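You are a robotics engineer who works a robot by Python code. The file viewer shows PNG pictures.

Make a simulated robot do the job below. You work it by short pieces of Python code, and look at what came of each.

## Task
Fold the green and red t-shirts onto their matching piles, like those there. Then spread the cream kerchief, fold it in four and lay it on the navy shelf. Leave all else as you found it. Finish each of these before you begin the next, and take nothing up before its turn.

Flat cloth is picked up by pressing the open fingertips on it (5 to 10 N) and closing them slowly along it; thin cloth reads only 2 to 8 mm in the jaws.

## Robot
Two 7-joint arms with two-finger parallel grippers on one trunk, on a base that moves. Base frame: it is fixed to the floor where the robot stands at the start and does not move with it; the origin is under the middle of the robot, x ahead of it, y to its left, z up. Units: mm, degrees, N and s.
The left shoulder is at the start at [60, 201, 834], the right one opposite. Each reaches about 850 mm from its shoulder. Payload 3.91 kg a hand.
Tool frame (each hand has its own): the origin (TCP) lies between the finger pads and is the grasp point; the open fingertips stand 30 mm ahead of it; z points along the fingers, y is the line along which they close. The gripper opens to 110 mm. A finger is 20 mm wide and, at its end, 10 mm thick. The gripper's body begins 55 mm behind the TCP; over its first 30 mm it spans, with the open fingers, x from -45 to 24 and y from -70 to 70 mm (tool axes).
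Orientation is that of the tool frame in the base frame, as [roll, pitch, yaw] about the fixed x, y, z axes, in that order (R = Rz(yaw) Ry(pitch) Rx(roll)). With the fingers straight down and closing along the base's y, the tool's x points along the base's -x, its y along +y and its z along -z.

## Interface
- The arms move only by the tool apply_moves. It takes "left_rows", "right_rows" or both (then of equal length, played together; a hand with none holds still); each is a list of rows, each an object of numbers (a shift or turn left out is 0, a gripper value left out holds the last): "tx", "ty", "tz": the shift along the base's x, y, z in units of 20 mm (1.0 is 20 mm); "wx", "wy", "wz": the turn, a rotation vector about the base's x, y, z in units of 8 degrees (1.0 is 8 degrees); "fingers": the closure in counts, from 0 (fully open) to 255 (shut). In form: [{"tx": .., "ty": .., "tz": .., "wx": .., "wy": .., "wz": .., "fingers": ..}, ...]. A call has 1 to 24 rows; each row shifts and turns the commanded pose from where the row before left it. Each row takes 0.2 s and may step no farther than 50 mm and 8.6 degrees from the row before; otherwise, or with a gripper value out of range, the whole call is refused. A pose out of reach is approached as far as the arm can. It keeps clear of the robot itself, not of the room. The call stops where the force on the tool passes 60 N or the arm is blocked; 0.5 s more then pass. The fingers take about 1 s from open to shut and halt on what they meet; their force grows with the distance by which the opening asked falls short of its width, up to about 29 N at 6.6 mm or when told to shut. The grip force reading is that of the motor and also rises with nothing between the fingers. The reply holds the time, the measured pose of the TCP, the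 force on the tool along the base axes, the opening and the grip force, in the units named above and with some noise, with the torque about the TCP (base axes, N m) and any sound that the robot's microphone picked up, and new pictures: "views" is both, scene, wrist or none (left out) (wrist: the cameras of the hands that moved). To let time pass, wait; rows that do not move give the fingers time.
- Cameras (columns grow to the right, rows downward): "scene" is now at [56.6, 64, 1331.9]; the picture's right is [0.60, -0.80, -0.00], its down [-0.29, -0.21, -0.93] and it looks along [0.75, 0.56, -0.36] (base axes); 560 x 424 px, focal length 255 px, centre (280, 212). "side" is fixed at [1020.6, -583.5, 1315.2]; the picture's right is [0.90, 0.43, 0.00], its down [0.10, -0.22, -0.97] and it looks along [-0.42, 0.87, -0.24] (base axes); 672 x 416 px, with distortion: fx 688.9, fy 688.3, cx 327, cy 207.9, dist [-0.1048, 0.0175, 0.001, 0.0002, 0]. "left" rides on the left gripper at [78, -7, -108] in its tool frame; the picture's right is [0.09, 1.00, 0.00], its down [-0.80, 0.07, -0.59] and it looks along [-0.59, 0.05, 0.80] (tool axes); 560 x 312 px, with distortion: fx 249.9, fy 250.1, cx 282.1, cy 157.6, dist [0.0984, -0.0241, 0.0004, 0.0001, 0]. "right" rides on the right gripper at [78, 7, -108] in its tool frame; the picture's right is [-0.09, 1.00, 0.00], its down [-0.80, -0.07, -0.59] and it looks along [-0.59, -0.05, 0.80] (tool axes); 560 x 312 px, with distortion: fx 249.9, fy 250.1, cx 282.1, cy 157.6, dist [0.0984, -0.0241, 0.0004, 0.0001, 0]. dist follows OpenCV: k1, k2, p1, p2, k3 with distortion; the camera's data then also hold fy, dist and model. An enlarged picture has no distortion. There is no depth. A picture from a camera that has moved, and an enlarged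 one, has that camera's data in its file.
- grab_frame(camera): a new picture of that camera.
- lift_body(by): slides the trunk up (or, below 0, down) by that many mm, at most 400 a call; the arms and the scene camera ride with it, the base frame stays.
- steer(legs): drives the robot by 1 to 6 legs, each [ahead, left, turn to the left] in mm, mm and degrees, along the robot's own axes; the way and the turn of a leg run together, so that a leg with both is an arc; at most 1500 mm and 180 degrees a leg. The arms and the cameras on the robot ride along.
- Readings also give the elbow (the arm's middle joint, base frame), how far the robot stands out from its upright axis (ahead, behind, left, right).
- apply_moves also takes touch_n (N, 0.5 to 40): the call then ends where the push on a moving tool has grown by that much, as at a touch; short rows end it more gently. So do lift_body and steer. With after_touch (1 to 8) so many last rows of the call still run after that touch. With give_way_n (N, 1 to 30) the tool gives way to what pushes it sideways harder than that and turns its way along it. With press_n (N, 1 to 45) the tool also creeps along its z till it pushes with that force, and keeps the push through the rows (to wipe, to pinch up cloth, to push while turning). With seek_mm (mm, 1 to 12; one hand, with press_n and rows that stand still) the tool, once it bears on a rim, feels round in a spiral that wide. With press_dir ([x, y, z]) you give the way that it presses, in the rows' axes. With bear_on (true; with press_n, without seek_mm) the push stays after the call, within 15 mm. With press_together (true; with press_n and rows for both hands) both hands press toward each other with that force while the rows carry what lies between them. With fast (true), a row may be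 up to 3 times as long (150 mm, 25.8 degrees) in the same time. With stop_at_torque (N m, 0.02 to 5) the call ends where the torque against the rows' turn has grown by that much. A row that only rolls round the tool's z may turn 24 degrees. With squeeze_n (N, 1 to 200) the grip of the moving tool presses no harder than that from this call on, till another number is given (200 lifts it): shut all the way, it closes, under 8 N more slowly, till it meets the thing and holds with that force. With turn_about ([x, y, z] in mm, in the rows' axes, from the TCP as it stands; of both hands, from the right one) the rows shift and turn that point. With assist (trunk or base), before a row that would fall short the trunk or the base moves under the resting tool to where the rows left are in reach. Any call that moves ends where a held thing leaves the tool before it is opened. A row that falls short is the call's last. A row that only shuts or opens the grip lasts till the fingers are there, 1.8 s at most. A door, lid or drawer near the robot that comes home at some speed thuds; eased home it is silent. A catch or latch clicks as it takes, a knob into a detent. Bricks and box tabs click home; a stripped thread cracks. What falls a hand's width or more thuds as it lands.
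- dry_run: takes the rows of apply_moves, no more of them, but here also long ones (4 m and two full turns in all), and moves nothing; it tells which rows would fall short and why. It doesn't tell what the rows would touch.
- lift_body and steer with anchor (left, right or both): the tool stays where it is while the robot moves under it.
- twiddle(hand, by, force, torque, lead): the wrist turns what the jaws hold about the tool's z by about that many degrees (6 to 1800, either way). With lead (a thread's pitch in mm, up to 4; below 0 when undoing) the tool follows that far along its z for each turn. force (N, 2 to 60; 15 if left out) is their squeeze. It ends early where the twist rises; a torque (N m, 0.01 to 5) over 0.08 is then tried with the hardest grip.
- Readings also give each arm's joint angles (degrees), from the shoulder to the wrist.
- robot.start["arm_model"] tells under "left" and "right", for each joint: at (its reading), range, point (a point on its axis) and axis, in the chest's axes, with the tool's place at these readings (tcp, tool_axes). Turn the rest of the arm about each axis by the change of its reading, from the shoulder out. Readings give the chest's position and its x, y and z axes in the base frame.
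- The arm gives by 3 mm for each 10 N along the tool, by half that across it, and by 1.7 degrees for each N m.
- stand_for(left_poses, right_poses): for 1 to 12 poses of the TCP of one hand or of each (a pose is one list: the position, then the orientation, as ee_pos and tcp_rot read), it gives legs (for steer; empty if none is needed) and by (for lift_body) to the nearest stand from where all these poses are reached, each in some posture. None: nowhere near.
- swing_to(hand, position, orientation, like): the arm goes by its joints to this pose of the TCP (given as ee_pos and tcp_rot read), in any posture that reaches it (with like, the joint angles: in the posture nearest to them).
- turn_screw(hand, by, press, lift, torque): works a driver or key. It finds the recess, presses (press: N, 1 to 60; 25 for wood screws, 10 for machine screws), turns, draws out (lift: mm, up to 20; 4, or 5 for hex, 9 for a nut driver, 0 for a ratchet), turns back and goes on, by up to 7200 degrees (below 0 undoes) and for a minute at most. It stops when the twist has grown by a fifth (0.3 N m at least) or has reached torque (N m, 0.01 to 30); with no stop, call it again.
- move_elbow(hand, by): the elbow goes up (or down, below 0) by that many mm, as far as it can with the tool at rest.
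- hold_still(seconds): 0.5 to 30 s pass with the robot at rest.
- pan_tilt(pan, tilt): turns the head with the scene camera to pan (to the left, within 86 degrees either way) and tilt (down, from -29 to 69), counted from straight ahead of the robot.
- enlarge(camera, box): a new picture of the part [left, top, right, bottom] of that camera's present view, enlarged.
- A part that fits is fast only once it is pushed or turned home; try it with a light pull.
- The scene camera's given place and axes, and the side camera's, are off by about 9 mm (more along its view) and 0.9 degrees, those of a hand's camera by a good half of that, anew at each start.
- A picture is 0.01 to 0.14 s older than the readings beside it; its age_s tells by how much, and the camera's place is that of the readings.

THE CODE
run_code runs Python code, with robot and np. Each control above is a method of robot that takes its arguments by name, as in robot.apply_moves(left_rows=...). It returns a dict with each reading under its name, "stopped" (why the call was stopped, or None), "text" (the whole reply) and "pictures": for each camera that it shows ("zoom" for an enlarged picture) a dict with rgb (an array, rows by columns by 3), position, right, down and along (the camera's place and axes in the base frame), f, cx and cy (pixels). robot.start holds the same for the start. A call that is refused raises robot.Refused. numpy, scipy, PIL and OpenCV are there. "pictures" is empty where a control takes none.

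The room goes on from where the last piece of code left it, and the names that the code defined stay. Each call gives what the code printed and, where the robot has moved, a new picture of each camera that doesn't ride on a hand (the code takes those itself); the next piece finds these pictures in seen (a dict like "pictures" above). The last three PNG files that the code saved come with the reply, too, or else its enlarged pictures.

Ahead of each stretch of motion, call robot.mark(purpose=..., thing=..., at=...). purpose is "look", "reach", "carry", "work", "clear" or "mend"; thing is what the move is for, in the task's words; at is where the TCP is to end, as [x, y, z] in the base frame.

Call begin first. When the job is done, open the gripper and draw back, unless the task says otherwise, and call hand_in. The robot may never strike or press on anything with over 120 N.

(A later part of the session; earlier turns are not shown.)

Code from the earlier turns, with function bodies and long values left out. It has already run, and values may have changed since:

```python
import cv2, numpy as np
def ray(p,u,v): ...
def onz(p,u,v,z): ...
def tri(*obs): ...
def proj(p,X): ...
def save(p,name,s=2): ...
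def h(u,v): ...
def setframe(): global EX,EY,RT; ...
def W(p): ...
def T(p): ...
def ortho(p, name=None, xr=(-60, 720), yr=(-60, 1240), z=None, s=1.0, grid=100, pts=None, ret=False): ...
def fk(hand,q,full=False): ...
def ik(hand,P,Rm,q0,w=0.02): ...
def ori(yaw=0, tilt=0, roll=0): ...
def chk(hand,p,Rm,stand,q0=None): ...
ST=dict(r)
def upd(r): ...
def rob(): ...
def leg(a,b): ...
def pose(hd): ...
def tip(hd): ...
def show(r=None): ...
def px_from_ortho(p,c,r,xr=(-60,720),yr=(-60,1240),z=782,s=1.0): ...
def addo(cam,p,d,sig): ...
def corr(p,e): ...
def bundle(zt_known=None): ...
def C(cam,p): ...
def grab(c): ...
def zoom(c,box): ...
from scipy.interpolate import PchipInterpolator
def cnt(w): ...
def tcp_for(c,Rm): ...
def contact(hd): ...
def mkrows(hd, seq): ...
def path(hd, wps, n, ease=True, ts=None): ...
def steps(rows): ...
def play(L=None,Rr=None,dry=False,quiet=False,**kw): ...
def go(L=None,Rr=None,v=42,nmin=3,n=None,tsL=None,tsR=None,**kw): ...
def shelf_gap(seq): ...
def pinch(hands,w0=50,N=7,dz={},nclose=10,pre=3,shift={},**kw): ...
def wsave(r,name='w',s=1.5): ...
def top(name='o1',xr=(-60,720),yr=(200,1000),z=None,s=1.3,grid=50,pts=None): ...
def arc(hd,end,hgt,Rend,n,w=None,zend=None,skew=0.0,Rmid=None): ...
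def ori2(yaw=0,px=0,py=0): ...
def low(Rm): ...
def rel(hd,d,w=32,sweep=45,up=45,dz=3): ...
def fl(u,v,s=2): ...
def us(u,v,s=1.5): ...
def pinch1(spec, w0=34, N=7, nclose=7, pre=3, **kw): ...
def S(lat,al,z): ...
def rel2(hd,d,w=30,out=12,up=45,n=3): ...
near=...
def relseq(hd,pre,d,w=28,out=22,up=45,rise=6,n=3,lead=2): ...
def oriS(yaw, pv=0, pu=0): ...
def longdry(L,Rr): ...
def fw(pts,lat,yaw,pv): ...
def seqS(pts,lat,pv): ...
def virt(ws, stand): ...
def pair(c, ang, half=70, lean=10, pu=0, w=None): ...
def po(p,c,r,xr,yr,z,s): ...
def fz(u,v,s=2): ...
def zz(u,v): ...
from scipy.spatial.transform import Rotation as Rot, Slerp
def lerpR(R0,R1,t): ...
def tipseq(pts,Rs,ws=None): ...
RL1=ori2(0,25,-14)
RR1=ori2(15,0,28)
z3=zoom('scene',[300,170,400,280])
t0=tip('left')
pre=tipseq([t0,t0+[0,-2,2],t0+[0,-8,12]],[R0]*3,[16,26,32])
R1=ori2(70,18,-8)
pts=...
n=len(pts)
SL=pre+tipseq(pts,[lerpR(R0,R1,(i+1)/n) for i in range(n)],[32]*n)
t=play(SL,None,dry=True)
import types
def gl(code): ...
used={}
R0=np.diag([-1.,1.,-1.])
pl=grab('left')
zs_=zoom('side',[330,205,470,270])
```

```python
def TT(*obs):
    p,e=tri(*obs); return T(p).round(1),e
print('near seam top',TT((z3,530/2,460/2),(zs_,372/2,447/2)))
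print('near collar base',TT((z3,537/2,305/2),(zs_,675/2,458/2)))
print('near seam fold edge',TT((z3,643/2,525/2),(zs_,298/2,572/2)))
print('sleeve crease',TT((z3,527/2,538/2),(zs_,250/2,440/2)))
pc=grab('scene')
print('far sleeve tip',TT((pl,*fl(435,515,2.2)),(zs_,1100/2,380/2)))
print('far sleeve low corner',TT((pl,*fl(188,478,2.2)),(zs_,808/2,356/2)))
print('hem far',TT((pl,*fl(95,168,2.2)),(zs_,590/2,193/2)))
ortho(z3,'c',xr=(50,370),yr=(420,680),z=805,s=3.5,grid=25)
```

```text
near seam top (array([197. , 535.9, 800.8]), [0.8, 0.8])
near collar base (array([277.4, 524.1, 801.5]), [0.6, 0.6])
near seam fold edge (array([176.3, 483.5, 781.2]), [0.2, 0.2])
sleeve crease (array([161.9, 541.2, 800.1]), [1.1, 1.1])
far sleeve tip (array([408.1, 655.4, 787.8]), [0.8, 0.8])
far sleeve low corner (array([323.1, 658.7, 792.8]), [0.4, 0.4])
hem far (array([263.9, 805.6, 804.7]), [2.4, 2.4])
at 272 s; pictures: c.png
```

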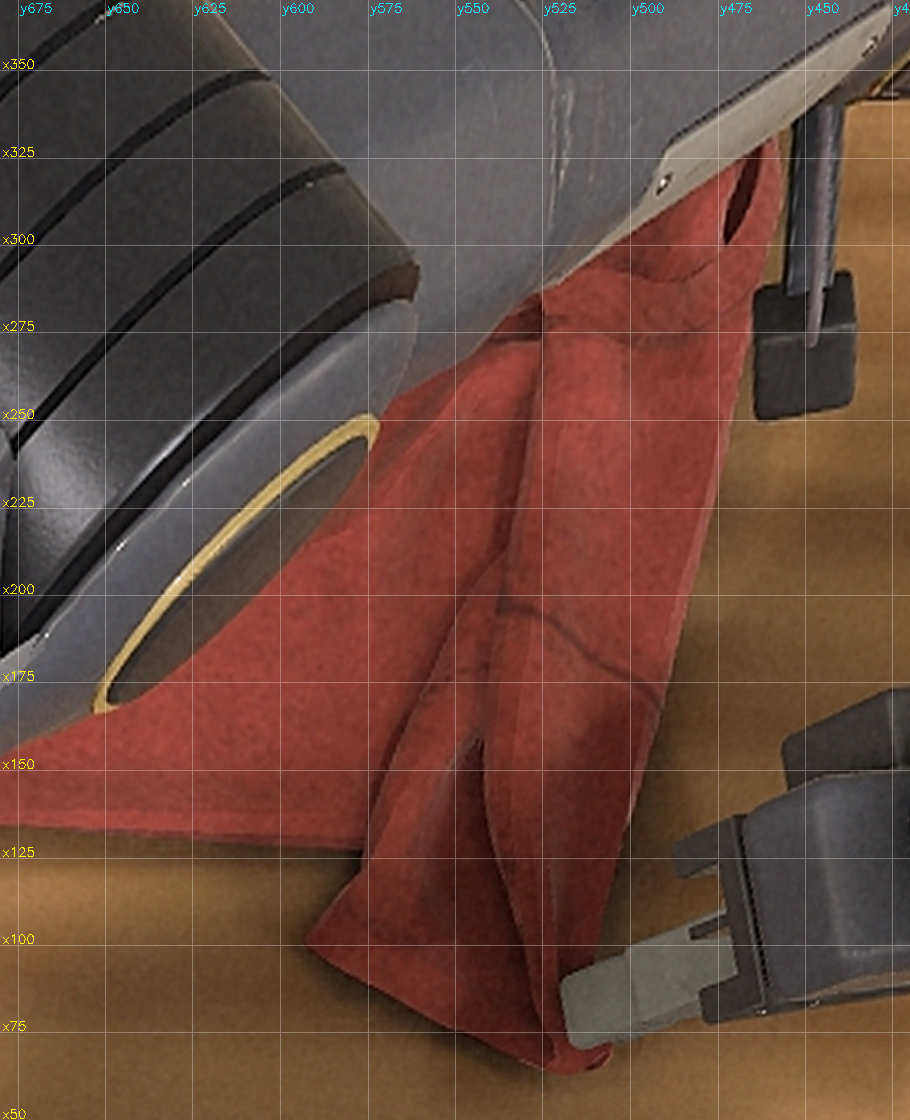

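```python
def mk(hd,keys,n,start=None):
    # keys: (t, tip, R, w) ; smooth through, from the present (or given) pose
    if start is None:
        p0=tip(hd); Ra=pose(hd)[1]; wa=ST[hd+'_width']
    else: p0,Ra,wa=start
    ts=[0]+[k[0] for k in keys]; P=np.array([p0]+[np.array(k[1],float) for k in keys])
    Rs=Rot.from_matrix([Ra]+[k[2] for k in keys]); sl=Slerp(ts,Rs)
    tt=np.r_[-1e-3,ts,ts[-1]+1e-3]; PP=np.vstack([P[0],P,P[-1]])
    f=PchipInterpolator(tt,PP,axis=0)
    ws=[wa]; 
    for k in keys: ws.append(ws[-1] if k[3] is None else k[3])
    anyw=any(k[3] is not None for k in keys)
    first=min([ts[i] for i,k in enumerate(keys) if k[3] is not None and abs(k[3]-wa)>0.01]+[9])
    out=[]
    for i in range(n):
        t=min((i+1)/n,ts[-1]); Rm=sl([t]).as_matrix()[0]
        w=float(np.interp(t,ts,ws)) if (anyw and t>first) else None
        out.append((tcp_for(f(t),Rm),Rm,w))
    return out
def tips(seq): return np.array([s[0]+30*s[1][:,2] for s in seq])
tr=tip('right'); Rr0=pose('right')[1]
n=18
SR=mk('right',[(2/n,tr+[0,-2,2],Rr0,26),(3.5/n,tr+[0,-12,28],Rr0,28),(6/n,(130,470,865),ori2(25,0,22),28),(12/n,(310,470,885),ori2(62,0,12),28),(1,(384,505,835),ori2(85,0,4),28)],n)
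SL=mk('left',[(0.35,(320,640,905),ori2(35,22,-12),28),(0.75,(232,600,875),ori2(5,5,-35),24),(1,(222,556,832),ori2(-8,0,-44),24)],n)
print(np.c_[tips(SL),tips(SR)].round()); print([s[2] for s in SR])
t=play(SL,SR,dry=True)
```

```text
[[401. 612. 903.  86. 508. 795.]
 [391. 617. 903.  86. 507. 796.]
 [375. 624. 904.  86. 501. 812.]
 [358. 631. 904.  89. 491. 832.]
 [340. 637. 905. 107. 477. 852.]
 [324. 640. 905. 130. 470. 865.]
 [311. 639. 905. 156. 470. 871.]
 [296. 637. 903. 188. 470. 876.]
 [281. 632. 899. 223. 470. 880.]
 [266. 626. 895. 257. 470. 883.]
 [253. 619. 890. 288. 470. 884.]
 [242. 611. 884. 310. 470. 885.]
 [234. 604. 878. 328. 473. 881.]
 [230. 596. 871. 345. 479. 872.]
 [227. 584. 860. 360. 488. 860.]
 [224. 571. 847. 373. 496. 848.]
 [223. 560. 836. 381. 502. 839.]
 [222. 556. 832. 384. 505. 835.]]
[13.9, 26.0, 27.333333333333332, 28.0, 28.0, 28.0, 28.0, 28.0, 28.0, 28.0, 28.0, 28.0, 28.0, 28.0, 28.0, 28.0, 28.0, 28.0]
{'left_rows': [18.5, 6.7], 'right_rows': [35.3, 6.4]}
every row is in reach
at 272 s; pictures: scene, side
```

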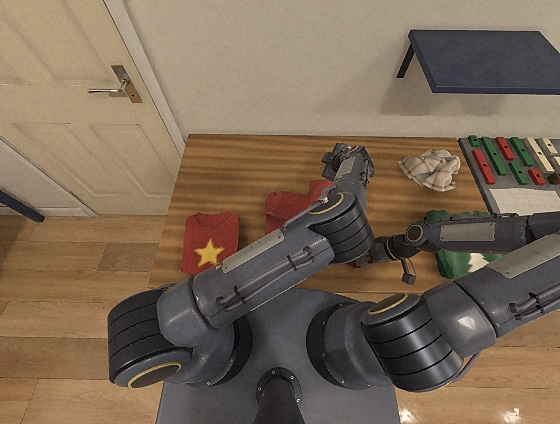

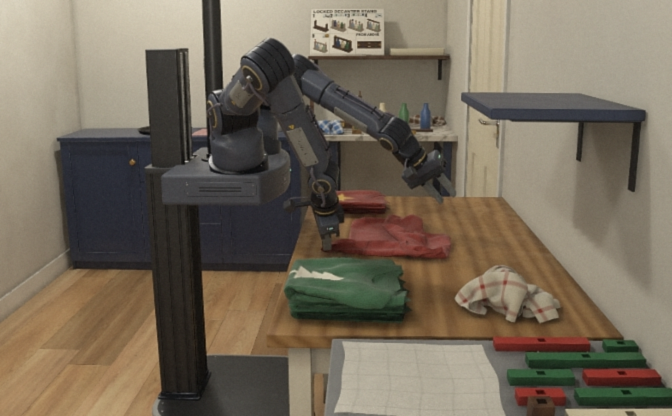

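```python
SR=[(SR[0][0],SR[0][1],20)]+[(s[0],s[1],28) for s in SR]; SL=SL+[SL[-1]]
robot.mark(purpose='reach',thing='red t-shirt shoulders',at=W(np.array([384,505,865.])).tolist())
r=play(SL,SR,views='wrist')
pl=grab('left'); pr=grab('right')
save(np.vstack([pl['rgb'][::-1,::-1],pr['rgb'][::-1,::-1]]),'a',2)
zs_=zoom('side',[310,180,470,280]); save(zs_,'b',2)
near('right',(385,510),'c',z=788,R=90)
```

```text
stopped: None
   left joints allow a turn about the tool's z of: [230.0, -220.0] | right joints allow a turn about the tool's z of: [290.0, -110.0] | stops so far: 1
t 275.7 rob [-216.5  757.1    0.1] chest z 1145.1
  left tip [222.  556.5 832.3] zaxis [-0.0, -0.69, -0.72] yaxis [0.13, 0.72, -0.68] w 26.0 gf 0.1 F [-0.5 -0.4 -0.2] q [-5, 81, 28, 87, -25, 10, 26] elb [ 175.  954. 1205.]
  right tip [384.  505.4 834.4] zaxis [-0.0, 0.07, -1.0] yaxis [-1.0, 0.08, 0.01] w 27.8 gf 0.1 F [-0.4 -0.1  0.2] q [28, 69, 36, 66, -59, 62, -64] elb [ 124.  380. 1209.]
Traceback (most recent call last):
  File "code93", line 7, in <module>
    near('right',(385,510),'c',z=788,R=90)
    ~~~~^^^^^^^^^^^^^^^^^^^^^^^^^^^^^^^^^^
  File "code45", line 14, in near
    c=tip(hd); ortho(P,name,xr=(c[0]-R,c[0]+R),yr=(c[1]-R,c[1]+R),z=z,s=320/R,grid=20,pts=fpts(hd))
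               ~~~~~^^^^^^^^^^^^^^^^^^^^^^^^^^^^^^^^^^^^^^^^^^^^^^^^^^^^^^^^^^^^^^^^^^^^^^^^^^^^^^^
  File "code4", line 17, in ortho
    uv=proj(p,P).reshape(*X.shape,2).astype(np.float32)
       ~~~~^^^^^
  File "code2", line 24, in proj
    X=np.atleast_2d(np.array(X,float))-np.array(p['position'])
                                                ~^^^^^^^^^^^^
TypeError: tuple indices must be integers or slices, not str
at 276 s; pictures: scene, side, a.png, b.png
```

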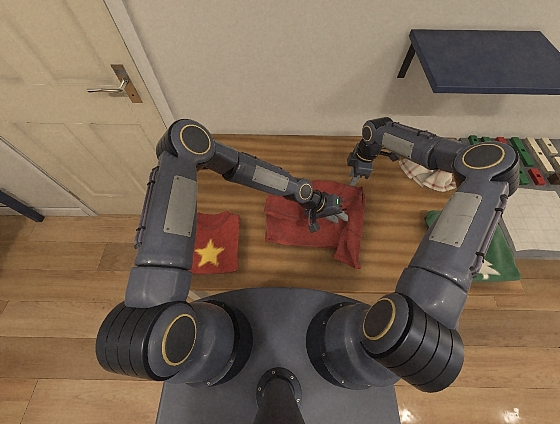

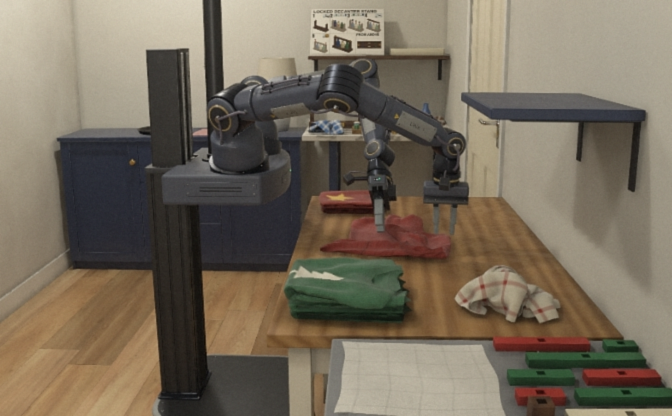

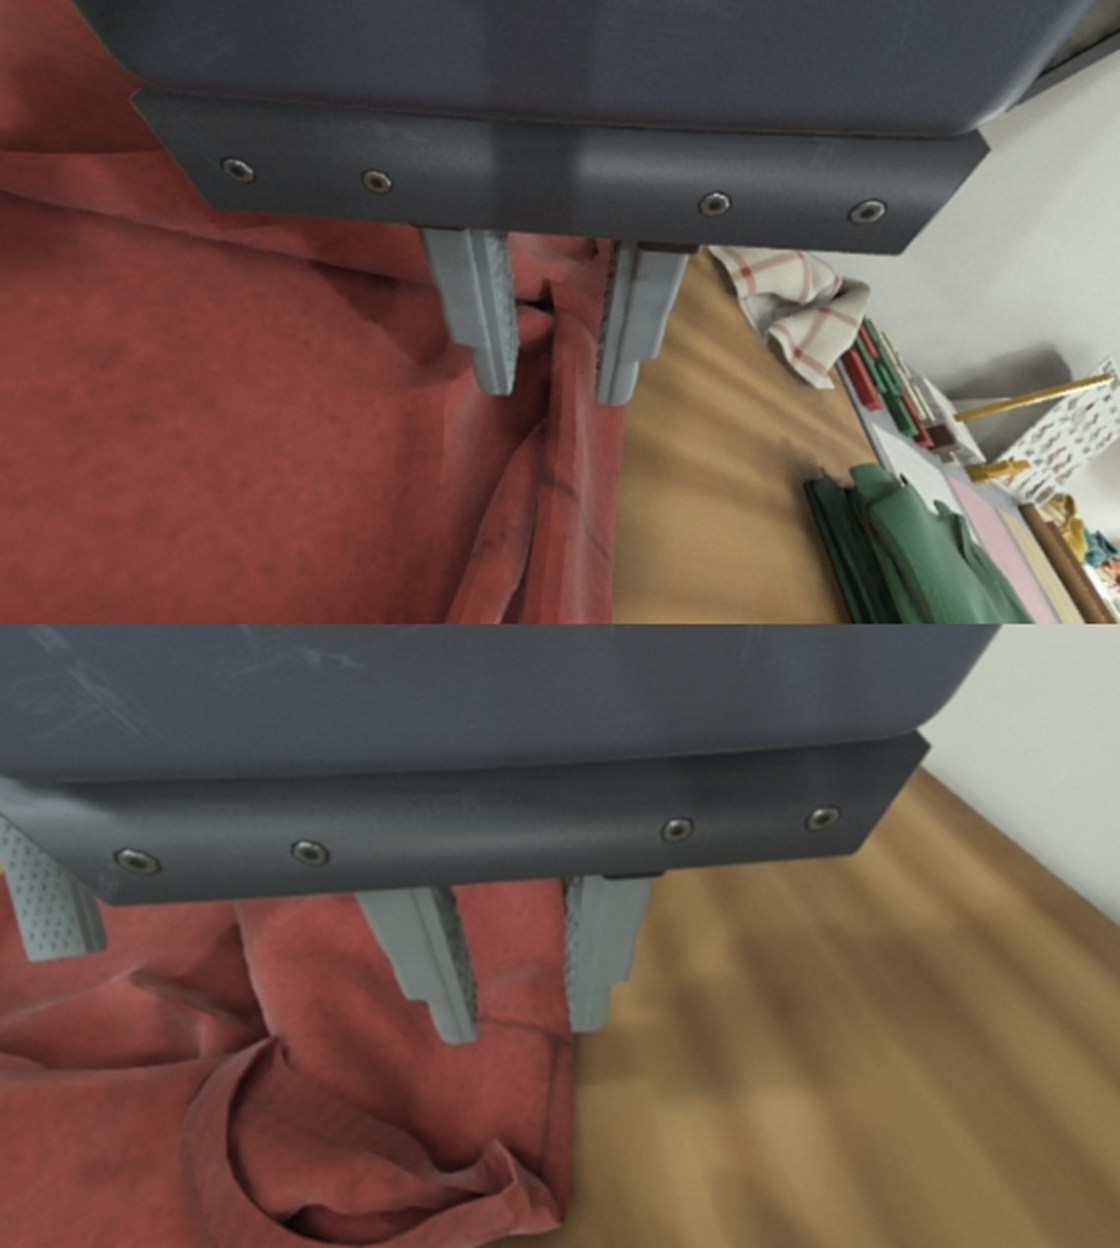

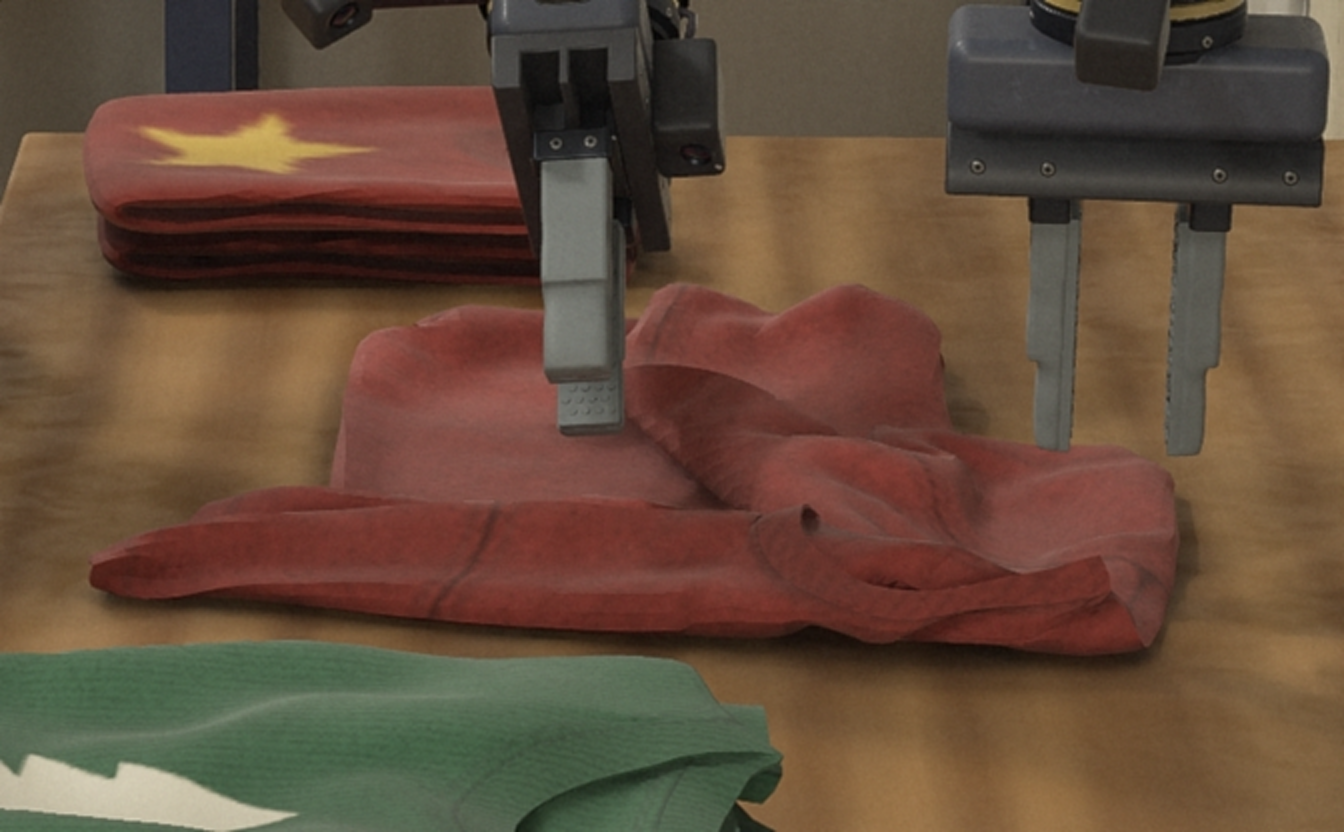

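```python
near('right',pr,'a',z=788,R=90)
ortho(pl,'b',xr=(150,320),yr=(470,640),z=801,s=4,grid=20)
top('c',xr=(40,480),yr=(400,860),z=790,s=2.2)
```

```text
at 276 s; pictures: a.png, b.png, c.png
```

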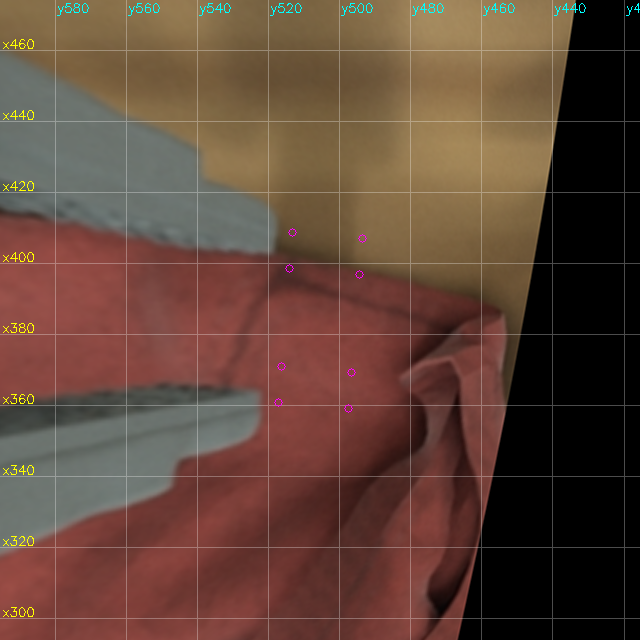

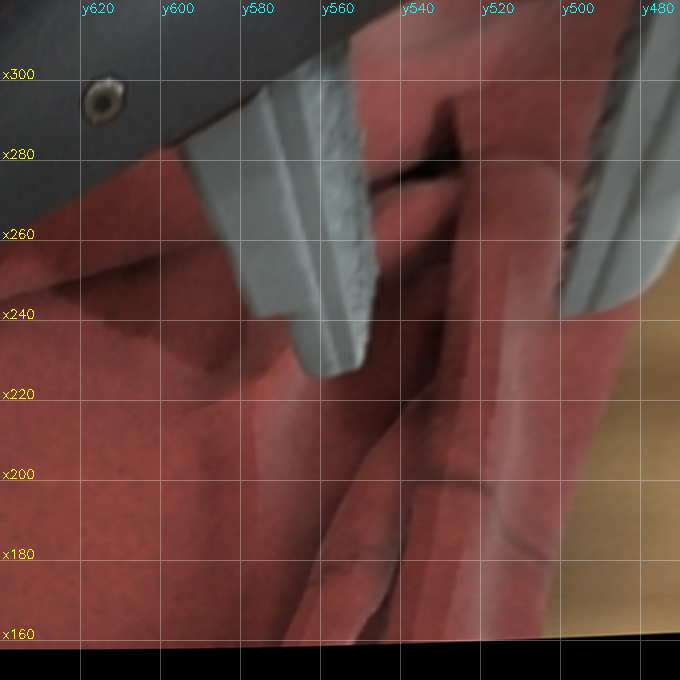

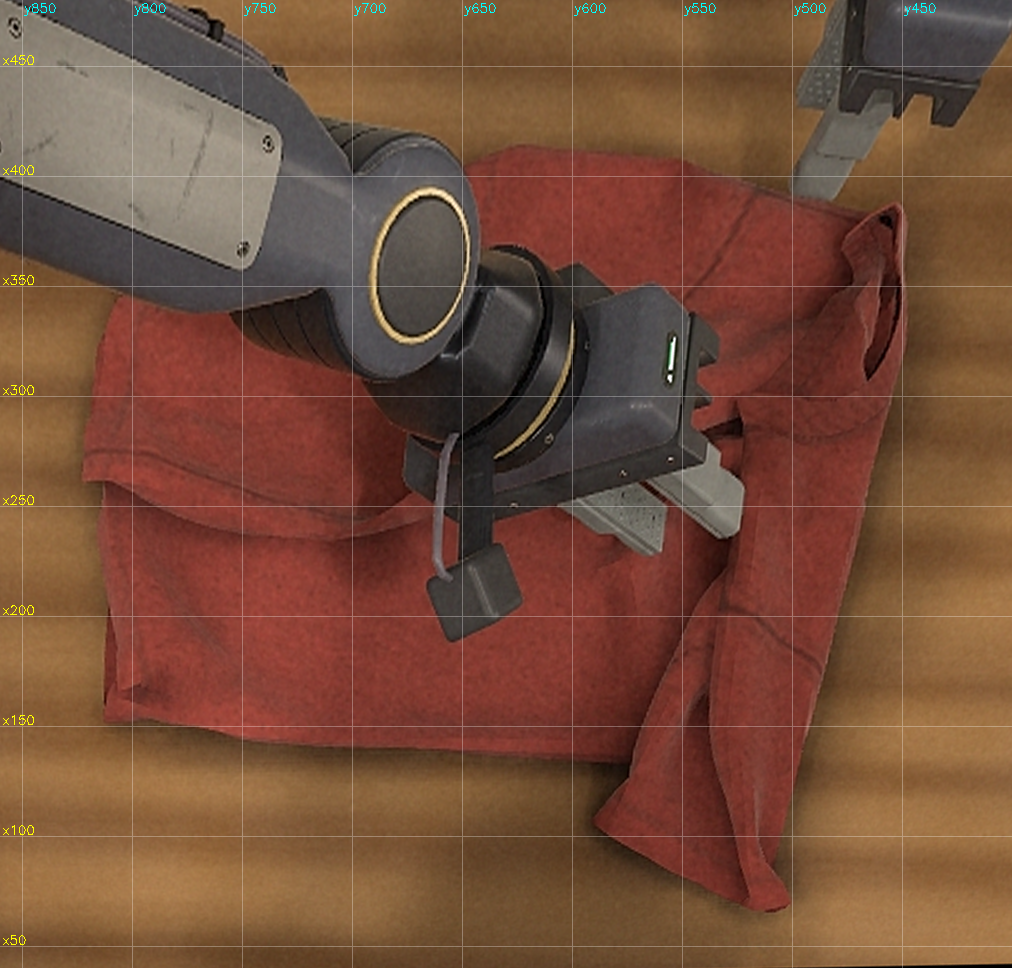

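```python
def Wv(v): return W(np.array(v,float))-W(np.zeros(3))
def pinch2(spec,N=7,pre=3,nclose=7,views='wrist'):
    # spec: hand -> (dx,dy) shift while closing
    kw={}
    for hd,sh in spec.items():
        w0=ST[hd+'_width']; d=Wv([sh[0],sh[1],0])/20/nclose
        rows=[{'tz':0.0} for _ in range(pre)]
        for i in range(nclose):
            rows.append({'tx':float(d[0]),'ty':float(d[1]),'fingers':int(cnt(w0*(1-(i+1)/nclose)))})
        rows+=[{'fingers':255}]*2
        kw[hd+'_rows']=rows
    r=robot.apply_moves(press_n=N,press_dir=[0,0,-1],views=views,**kw); upd(r); show(r); return r
Rl=ori2(-8,0,-44); Rr1=ori2(81,0,0)
SL=mk('left',[(0.35,(233,546,812),Rl,None),(0.62,(236,531,802),Rl,None),(1,(236,508,801),Rl,None)],7)
SL+=[(SL[-1][0],Rl,w) for w in (18,10,3,0,0)]
SR=mk('right',[(0.6,(382,507,800),Rr1,None),(1,(381.5,507,786),Rr1,None)],7); SR+=[SR[-1]]*5
t=play(SL,SR,dry=True)
if 'every row' in t:
    robot.mark(purpose='reach',thing='red t-shirt shoulders',at=W(np.array([381,507,812.])).tolist())
    r=play(SL,SR)
    r=pinch2({'right':(-11,2)},N=6.5)
    pl=grab('left'); pr=grab('right')
    save(np.vstack([pl['rgb'][::-1,::-1],pr['rgb'][::-1,::-1]]),'a',2)
    zs_=zoom('side',[310,180,470,280]); save(zs_,'b',2)
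```

```text
{'left_rows': [13.4, 0.2], 'right_rows': [11.0, 1.4]}
every row is in reach
stopped: None
   left joints allow a turn about the tool's z of: [230.0, -220.0] | right joints allow a turn about the tool's z of: [280.0, -120.0] | stops so far: 1
t 280.0 rob [-216.5  757.1    0.1] chest z 1145.1
  left tip [236.2 507.7 800.7] zaxis [-0.0, -0.69, -0.72] yaxis [0.14, 0.71, -0.69] w 2.9 gf 29.2 F [-0.4 -0.4  0. ] q [-10, 90, 29, 75, -25, 13, 24] elb [ 176.  910. 1165.]
  right tip [382.1 507.1 786.3] zaxis [0.0, -0.0, -1.0] yaxis [-0.99, 0.16, -0.0] w 27.8 gf 0.1 F [ 0.   0.  -0.1] q [25, 73, 31, 64, -62, 58, -56] elb [ 138.  398. 1189.]
stopped: None
   right joints allow a turn about the tool's z of: [280.0, -120.0] | stops so far: 1
t 282.6 rob [-216.5  757.1    0.1] chest z 1145.1
  left tip [236.1 507.7 800.8] zaxis [-0.0, -0.69, -0.72] yaxis [0.14, 0.71, -0.69] w 2.9 gf 29.2 F [-0.5 -0.4  0. ] q [-10, 90, 29, 74, -25, 13, 24] elb [ 176.  910. 1164.]
  right tip [372.3 509.1 782.2] zaxis [0.01, -0.0, -1.0] yaxis [-0.99, 0.16, -0.01] w 2.1 gf 29.0 F [ 1.6 -1.1  5.9] q [26, 72, 30, 68, -63, 56, -54] elb [ 137.  395. 1193.]
at 283 s; pictures: scene, side, a.png, b.png
```

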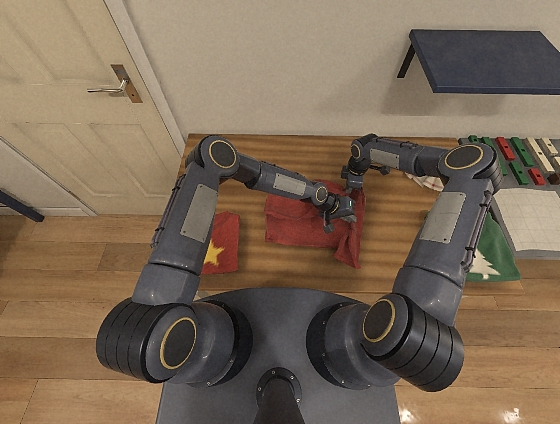

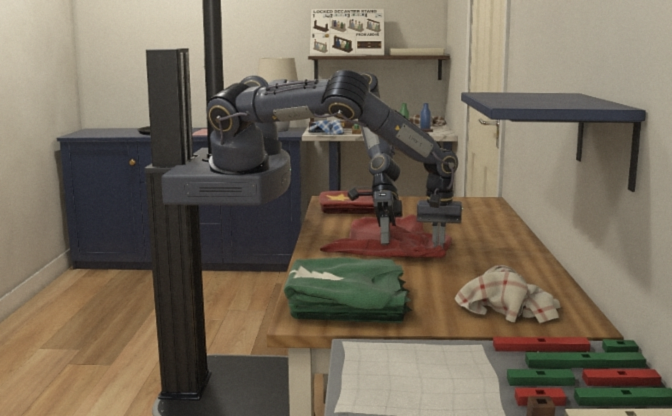

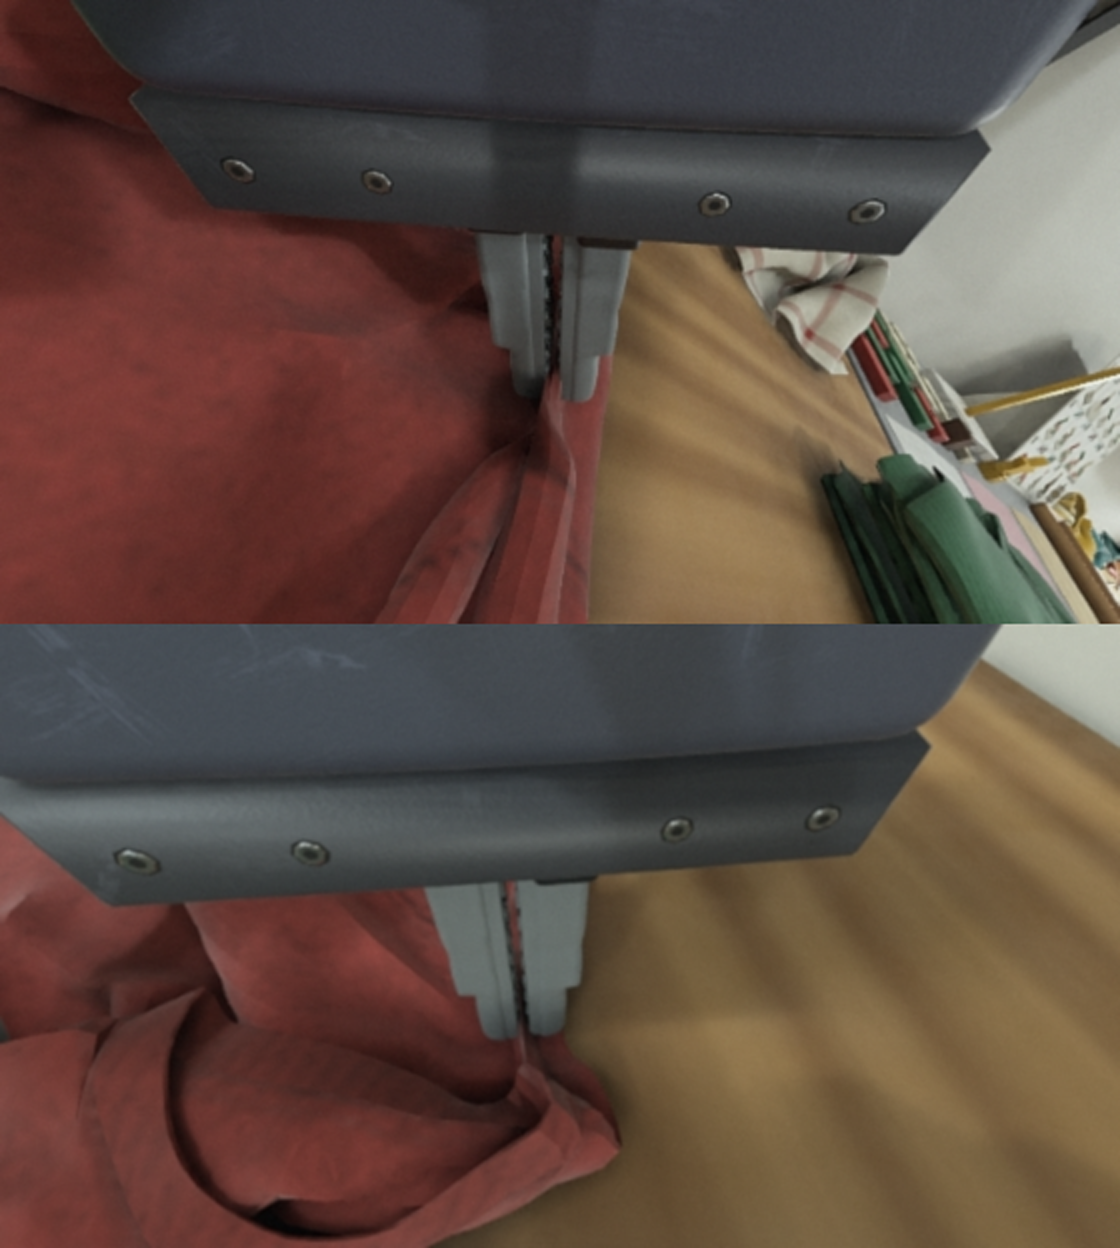

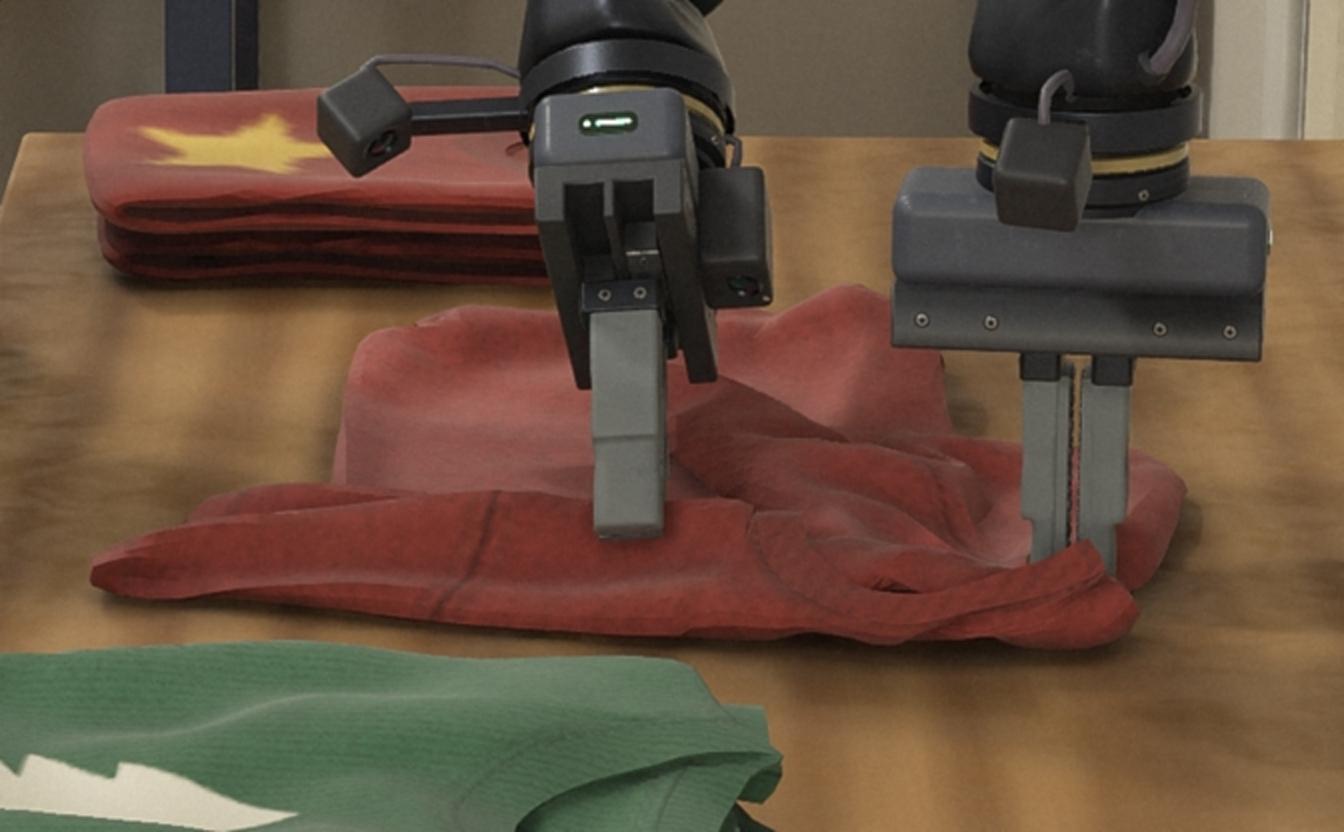

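```python
n=22
SL=mk('left',[(0.16,(226,505,850),ori2(-8,4,-32),None),(0.45,(190,610,985),ori2(-5,15,-10),None),(0.8,(178,790,1160),ori2(0,24,8),None),(1,(178,845,1215),ori2(0,26,12),None)],n)
SR=mk('right',[(0.16,(376,505,842),ori2(68,0,4),None),(0.45,(374,610,985),ori2(38,2,14),None),(0.8,(370,790,1160),ori2(20,7,20),None),(1,(370,845,1215),ori2(16,8,22),None)],n)
print(np.c_[tips(SL),tips(SR)].round()[::2])
t=play(SL,SR,dry=True)
def handpts(hd,s):
    tcp,Rm,_=s; sg=-1 if hd=='left' else 1
    P=[(78+a,7*sg+b,-108+c) for a in(-5,22) for b in(-18,18) for c in(-20,18)]+[(a,b,c) for a in(-45,24) for b in(-70,0,70) for c in(-55,-85)]+[(a,b,c) for a in(-65,40) for b in(-40,0,40) for c in(-100,-140,-200)]
    return tcp+np.array(P)@Rm.T
def handgap(SL,SR):
    return [int(np.min(np.linalg.norm(handpts('left',a)[:,None]-handpts('right',b)[None],axis=2))) for a,b in zip(SL,SR)]
print(handgap(SL,SR))
```

```text
[[ 235.  507.  807.  373.  508.  790.]
 [ 228.  505.  841.  376.  505.  831.]
 [ 219.  514.  877.  376.  514.  872.]
 [ 205.  548.  920.  375.  548.  917.]
 [ 193.  592.  965.  374.  592.  964.]
 [ 187.  633. 1010.  373.  633. 1011.]
 [ 183.  683. 1060.  372.  683. 1061.]
 [ 180.  735. 1108.  371.  735. 1109.]
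 [ 178.  780. 1150.  370.  780. 1150.]
 [ 178.  813. 1183.  370.  813. 1183.]
 [ 178.  841. 1211.  370.  841. 1211.]]
{'left_rows': [35.3, 3.8], 'right_rows': [35.7, 4.9]}
every row is in reach
[26, 31, 41, 52, 55, 62, 69, 76, 76, 74, 73, 73, 73, 72, 69, 67, 65, 64, 63, 63, 63, 63]
at 283 s; pictures: scene, side
```

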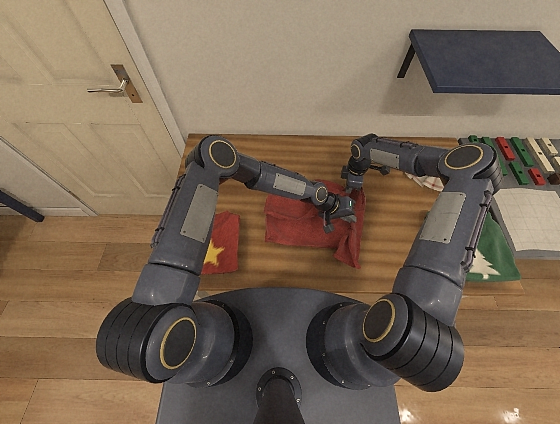

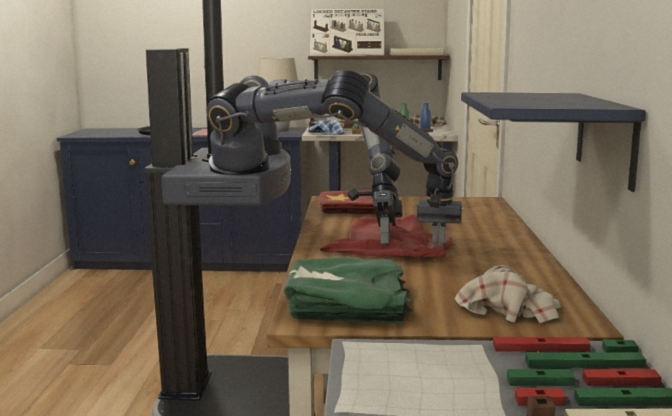

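```python
robot.mark(purpose='work',thing='red t-shirt',at=W(np.array([370,845,1243.])).tolist())
r=play(SL,SR)
zs_=zoom('side',[280,40,480,230]); save(zs_,'b',2)
pl=grab('left'); pr=grab('right')
save(np.vstack([pl['rgb'][::-1,::-1],pr['rgb'][::-1,::-1]]),'a',1.6)
```

```text
stopped: None
   left joints allow a turn about the tool's z of: [230.0, -120.0] | right joints allow a turn about the tool's z of: [160.0, -200.0] | stops so far: 1
t 288.1 rob [-216.5  757.1    0.1] chest z 1146.3
  left tip [ 177.5  844.4 1214.9] zaxis [0.43, 0.21, -0.88] yaxis [-0.09, 0.98, 0.19] w 2.9 gf 28.7 F [ 0.3  0.4 -0.5] q [-64, 10, -19, 105, -39, 73, 57] elb [-131. 1024. 1478.]
  right tip [ 368.1  845.  1212. ] zaxis [0.12, 0.38, -0.92] yaxis [-0.32, 0.89, 0.32] w 2.1 gf 29.0 F [-0.7  1.2 -0.2] q [-15, 53, 39, 45, -34, 82, 24] elb [ 105.  557. 1362.]
at 289 s; pictures: scene, side, b.png, a.png
```

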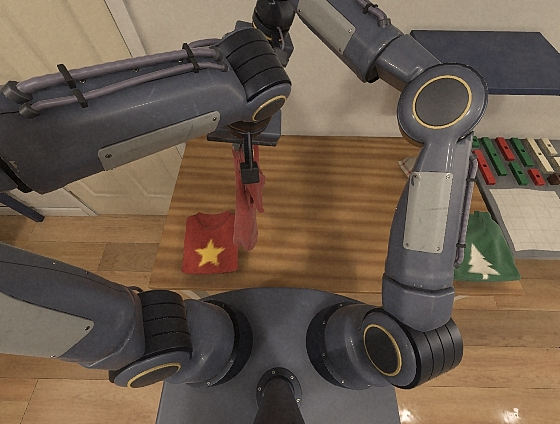

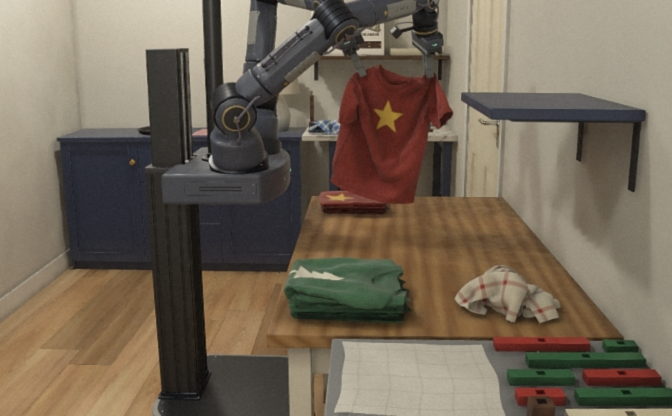

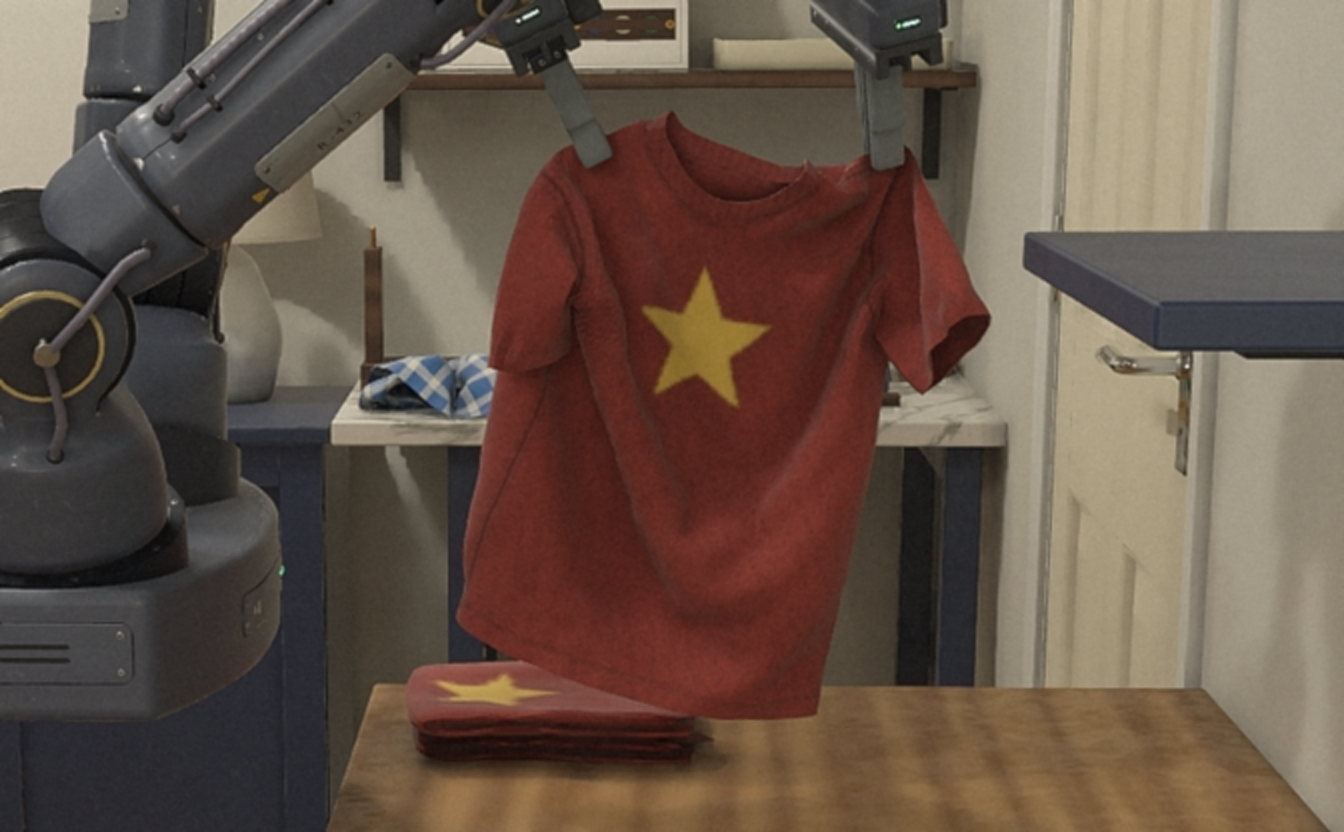

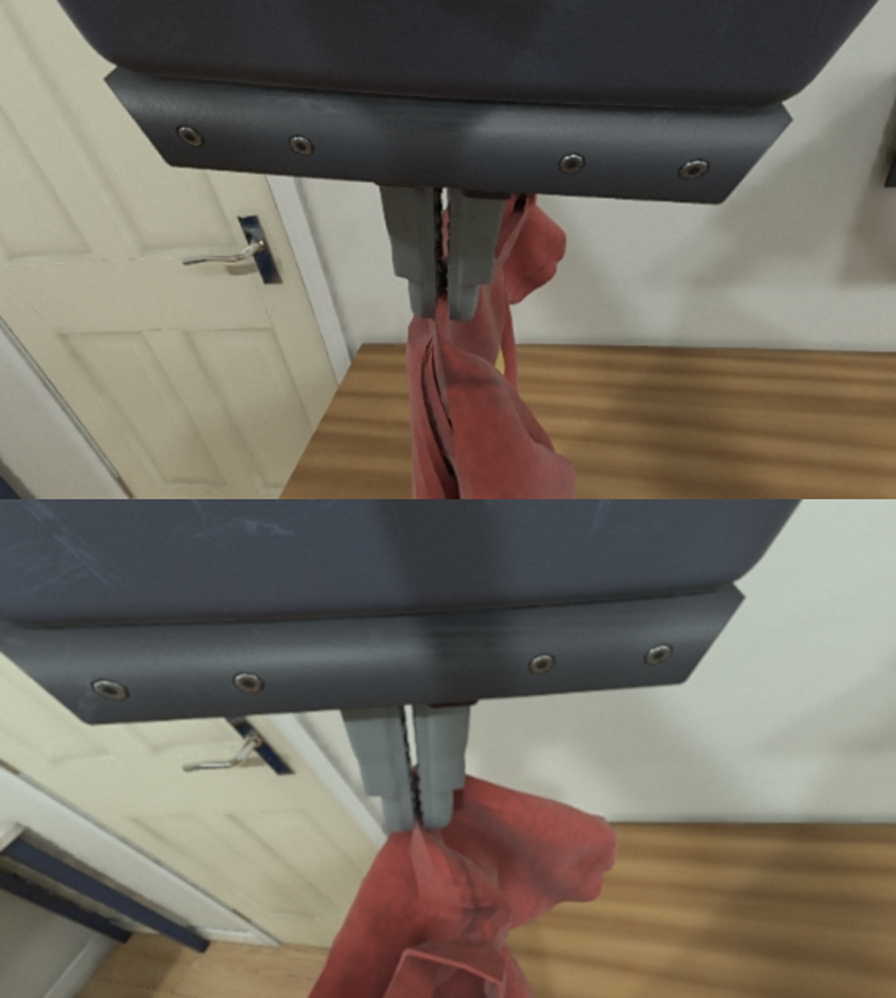

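```python
import time; time.sleep(1.5)
zs_=zoom('side',[300,50,480,220]); save(zs_,'b',2)
zc=zoom('scene',[190,130,310,270]); save(zc,'a',2)
```

```text
at 290 s; pictures: b.png, a.png
```

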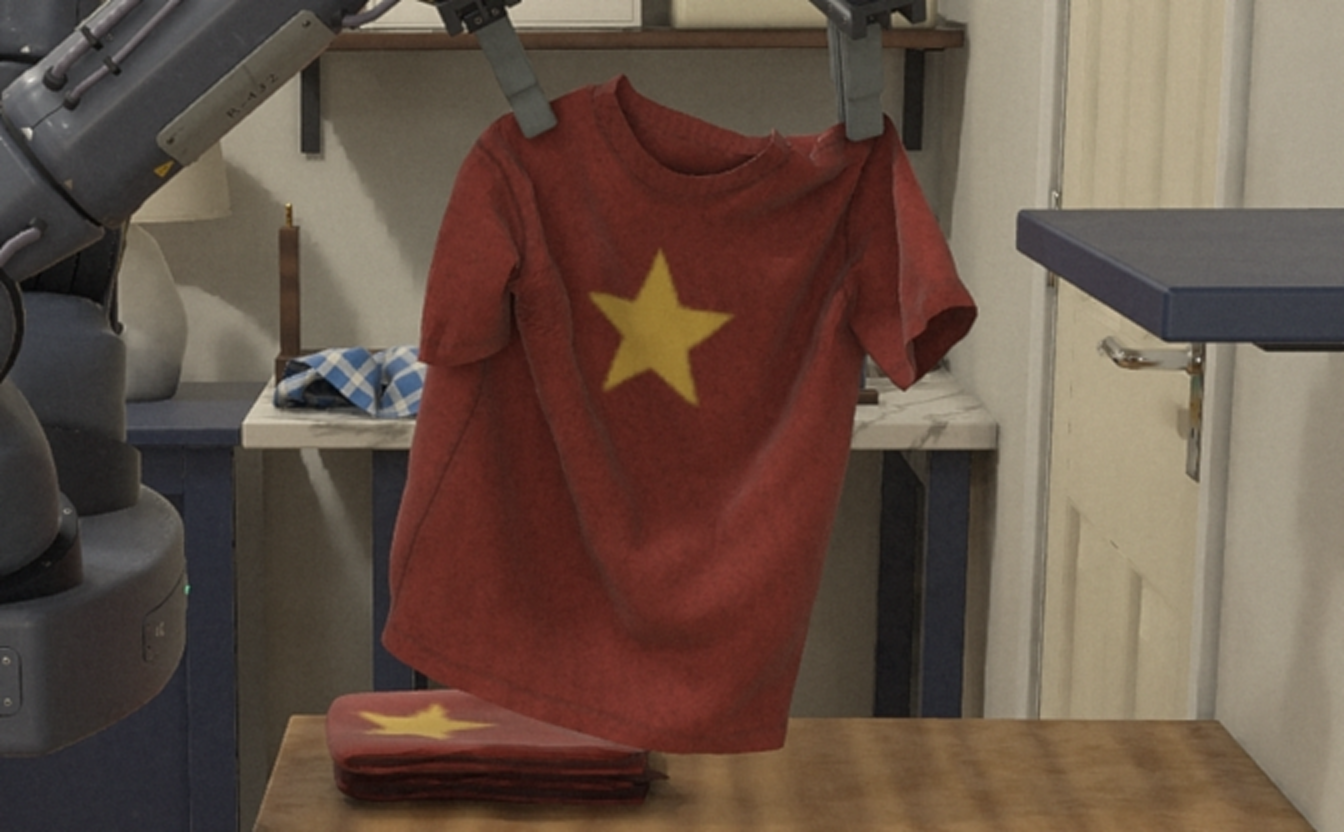

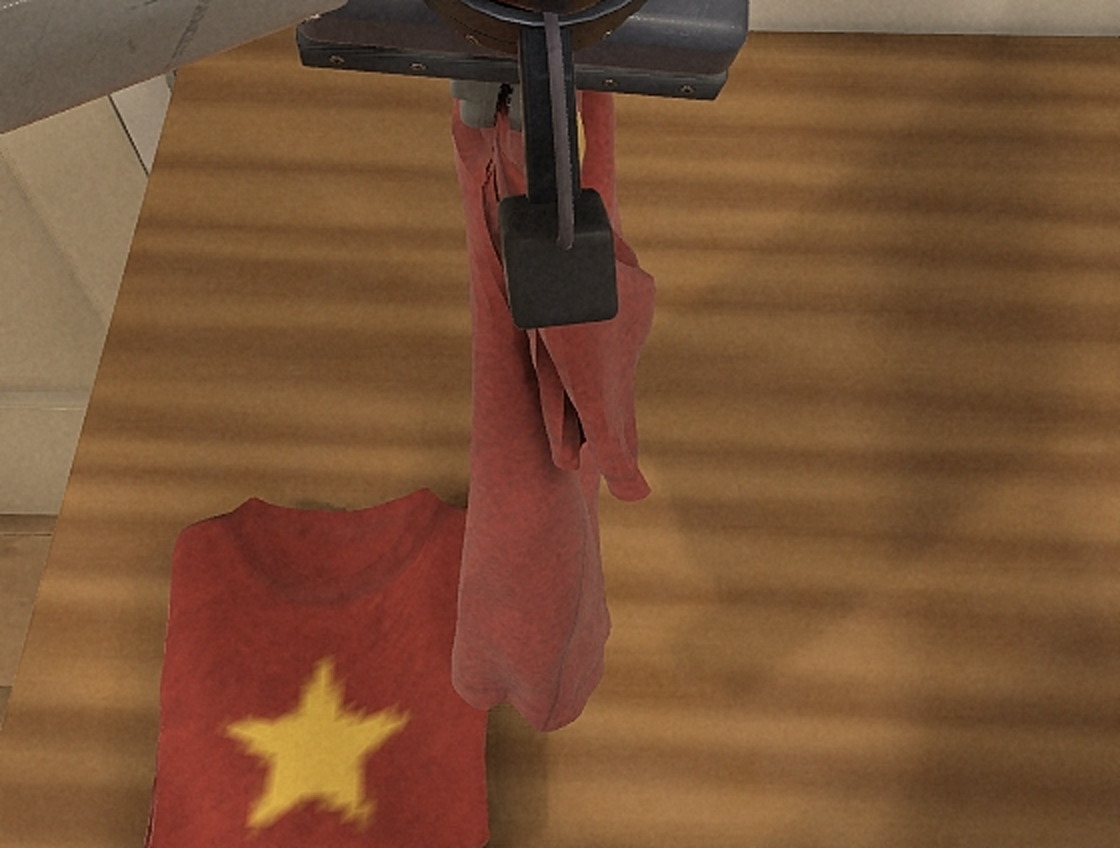

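```python
n=6
SL=mk('left',[(1,(174,848,1160),ori2(-4,30,14),None)],n)
SR=mk('right',[(1,(368,848,1200),ori2(12,5,22),None)],n)
print(handgap(SL,SR))
t=play(SL,SR,dry=True)
if 'every row' in t:
    r=play(SL,SR); time.sleep(0.6)
    zs_=zoom('side',[300,50,480,220]); save(zs_,'b',2)
    zc=zoom('scene',[190,130,310,270]); save(zc,'a',1.5)
```

```text
[65, 69, 75, 83, 85, 88]
{'left_rows': [13.5, 0.9], 'right_rows': [3.0, 1.0]}
every row is in reach
stopped: None
   left joints allow a turn about the tool's z of: [240.0, -110.0] | right joints allow a turn about the tool's z of: [150.0, -200.0] | stops so far: 1
t 291.3 rob [-216.5  757.1    0.1] chest z 1146.3
  left tip [ 174.   848.5 1159.9] zaxis [0.49, 0.25, -0.84] yaxis [-0.06, 0.97, 0.25] w 2.9 gf 29.1 F [ 0.5  0.4 -0.1] q [-64, 13, -19, 116, -47, 64, 66] elb [-126. 1012. 1479.]
  right tip [ 368.2  847.7 1199. ] zaxis [0.08, 0.37, -0.93] yaxis [-0.24, 0.91, 0.34] w 2.1 gf 29.3 F [-0.9  1.1  0. ] q [-16, 55, 38, 43, -32, 84, 27] elb [ 111.  566. 1354.]
at 293 s; pictures: scene, side, b.png, a.png
```

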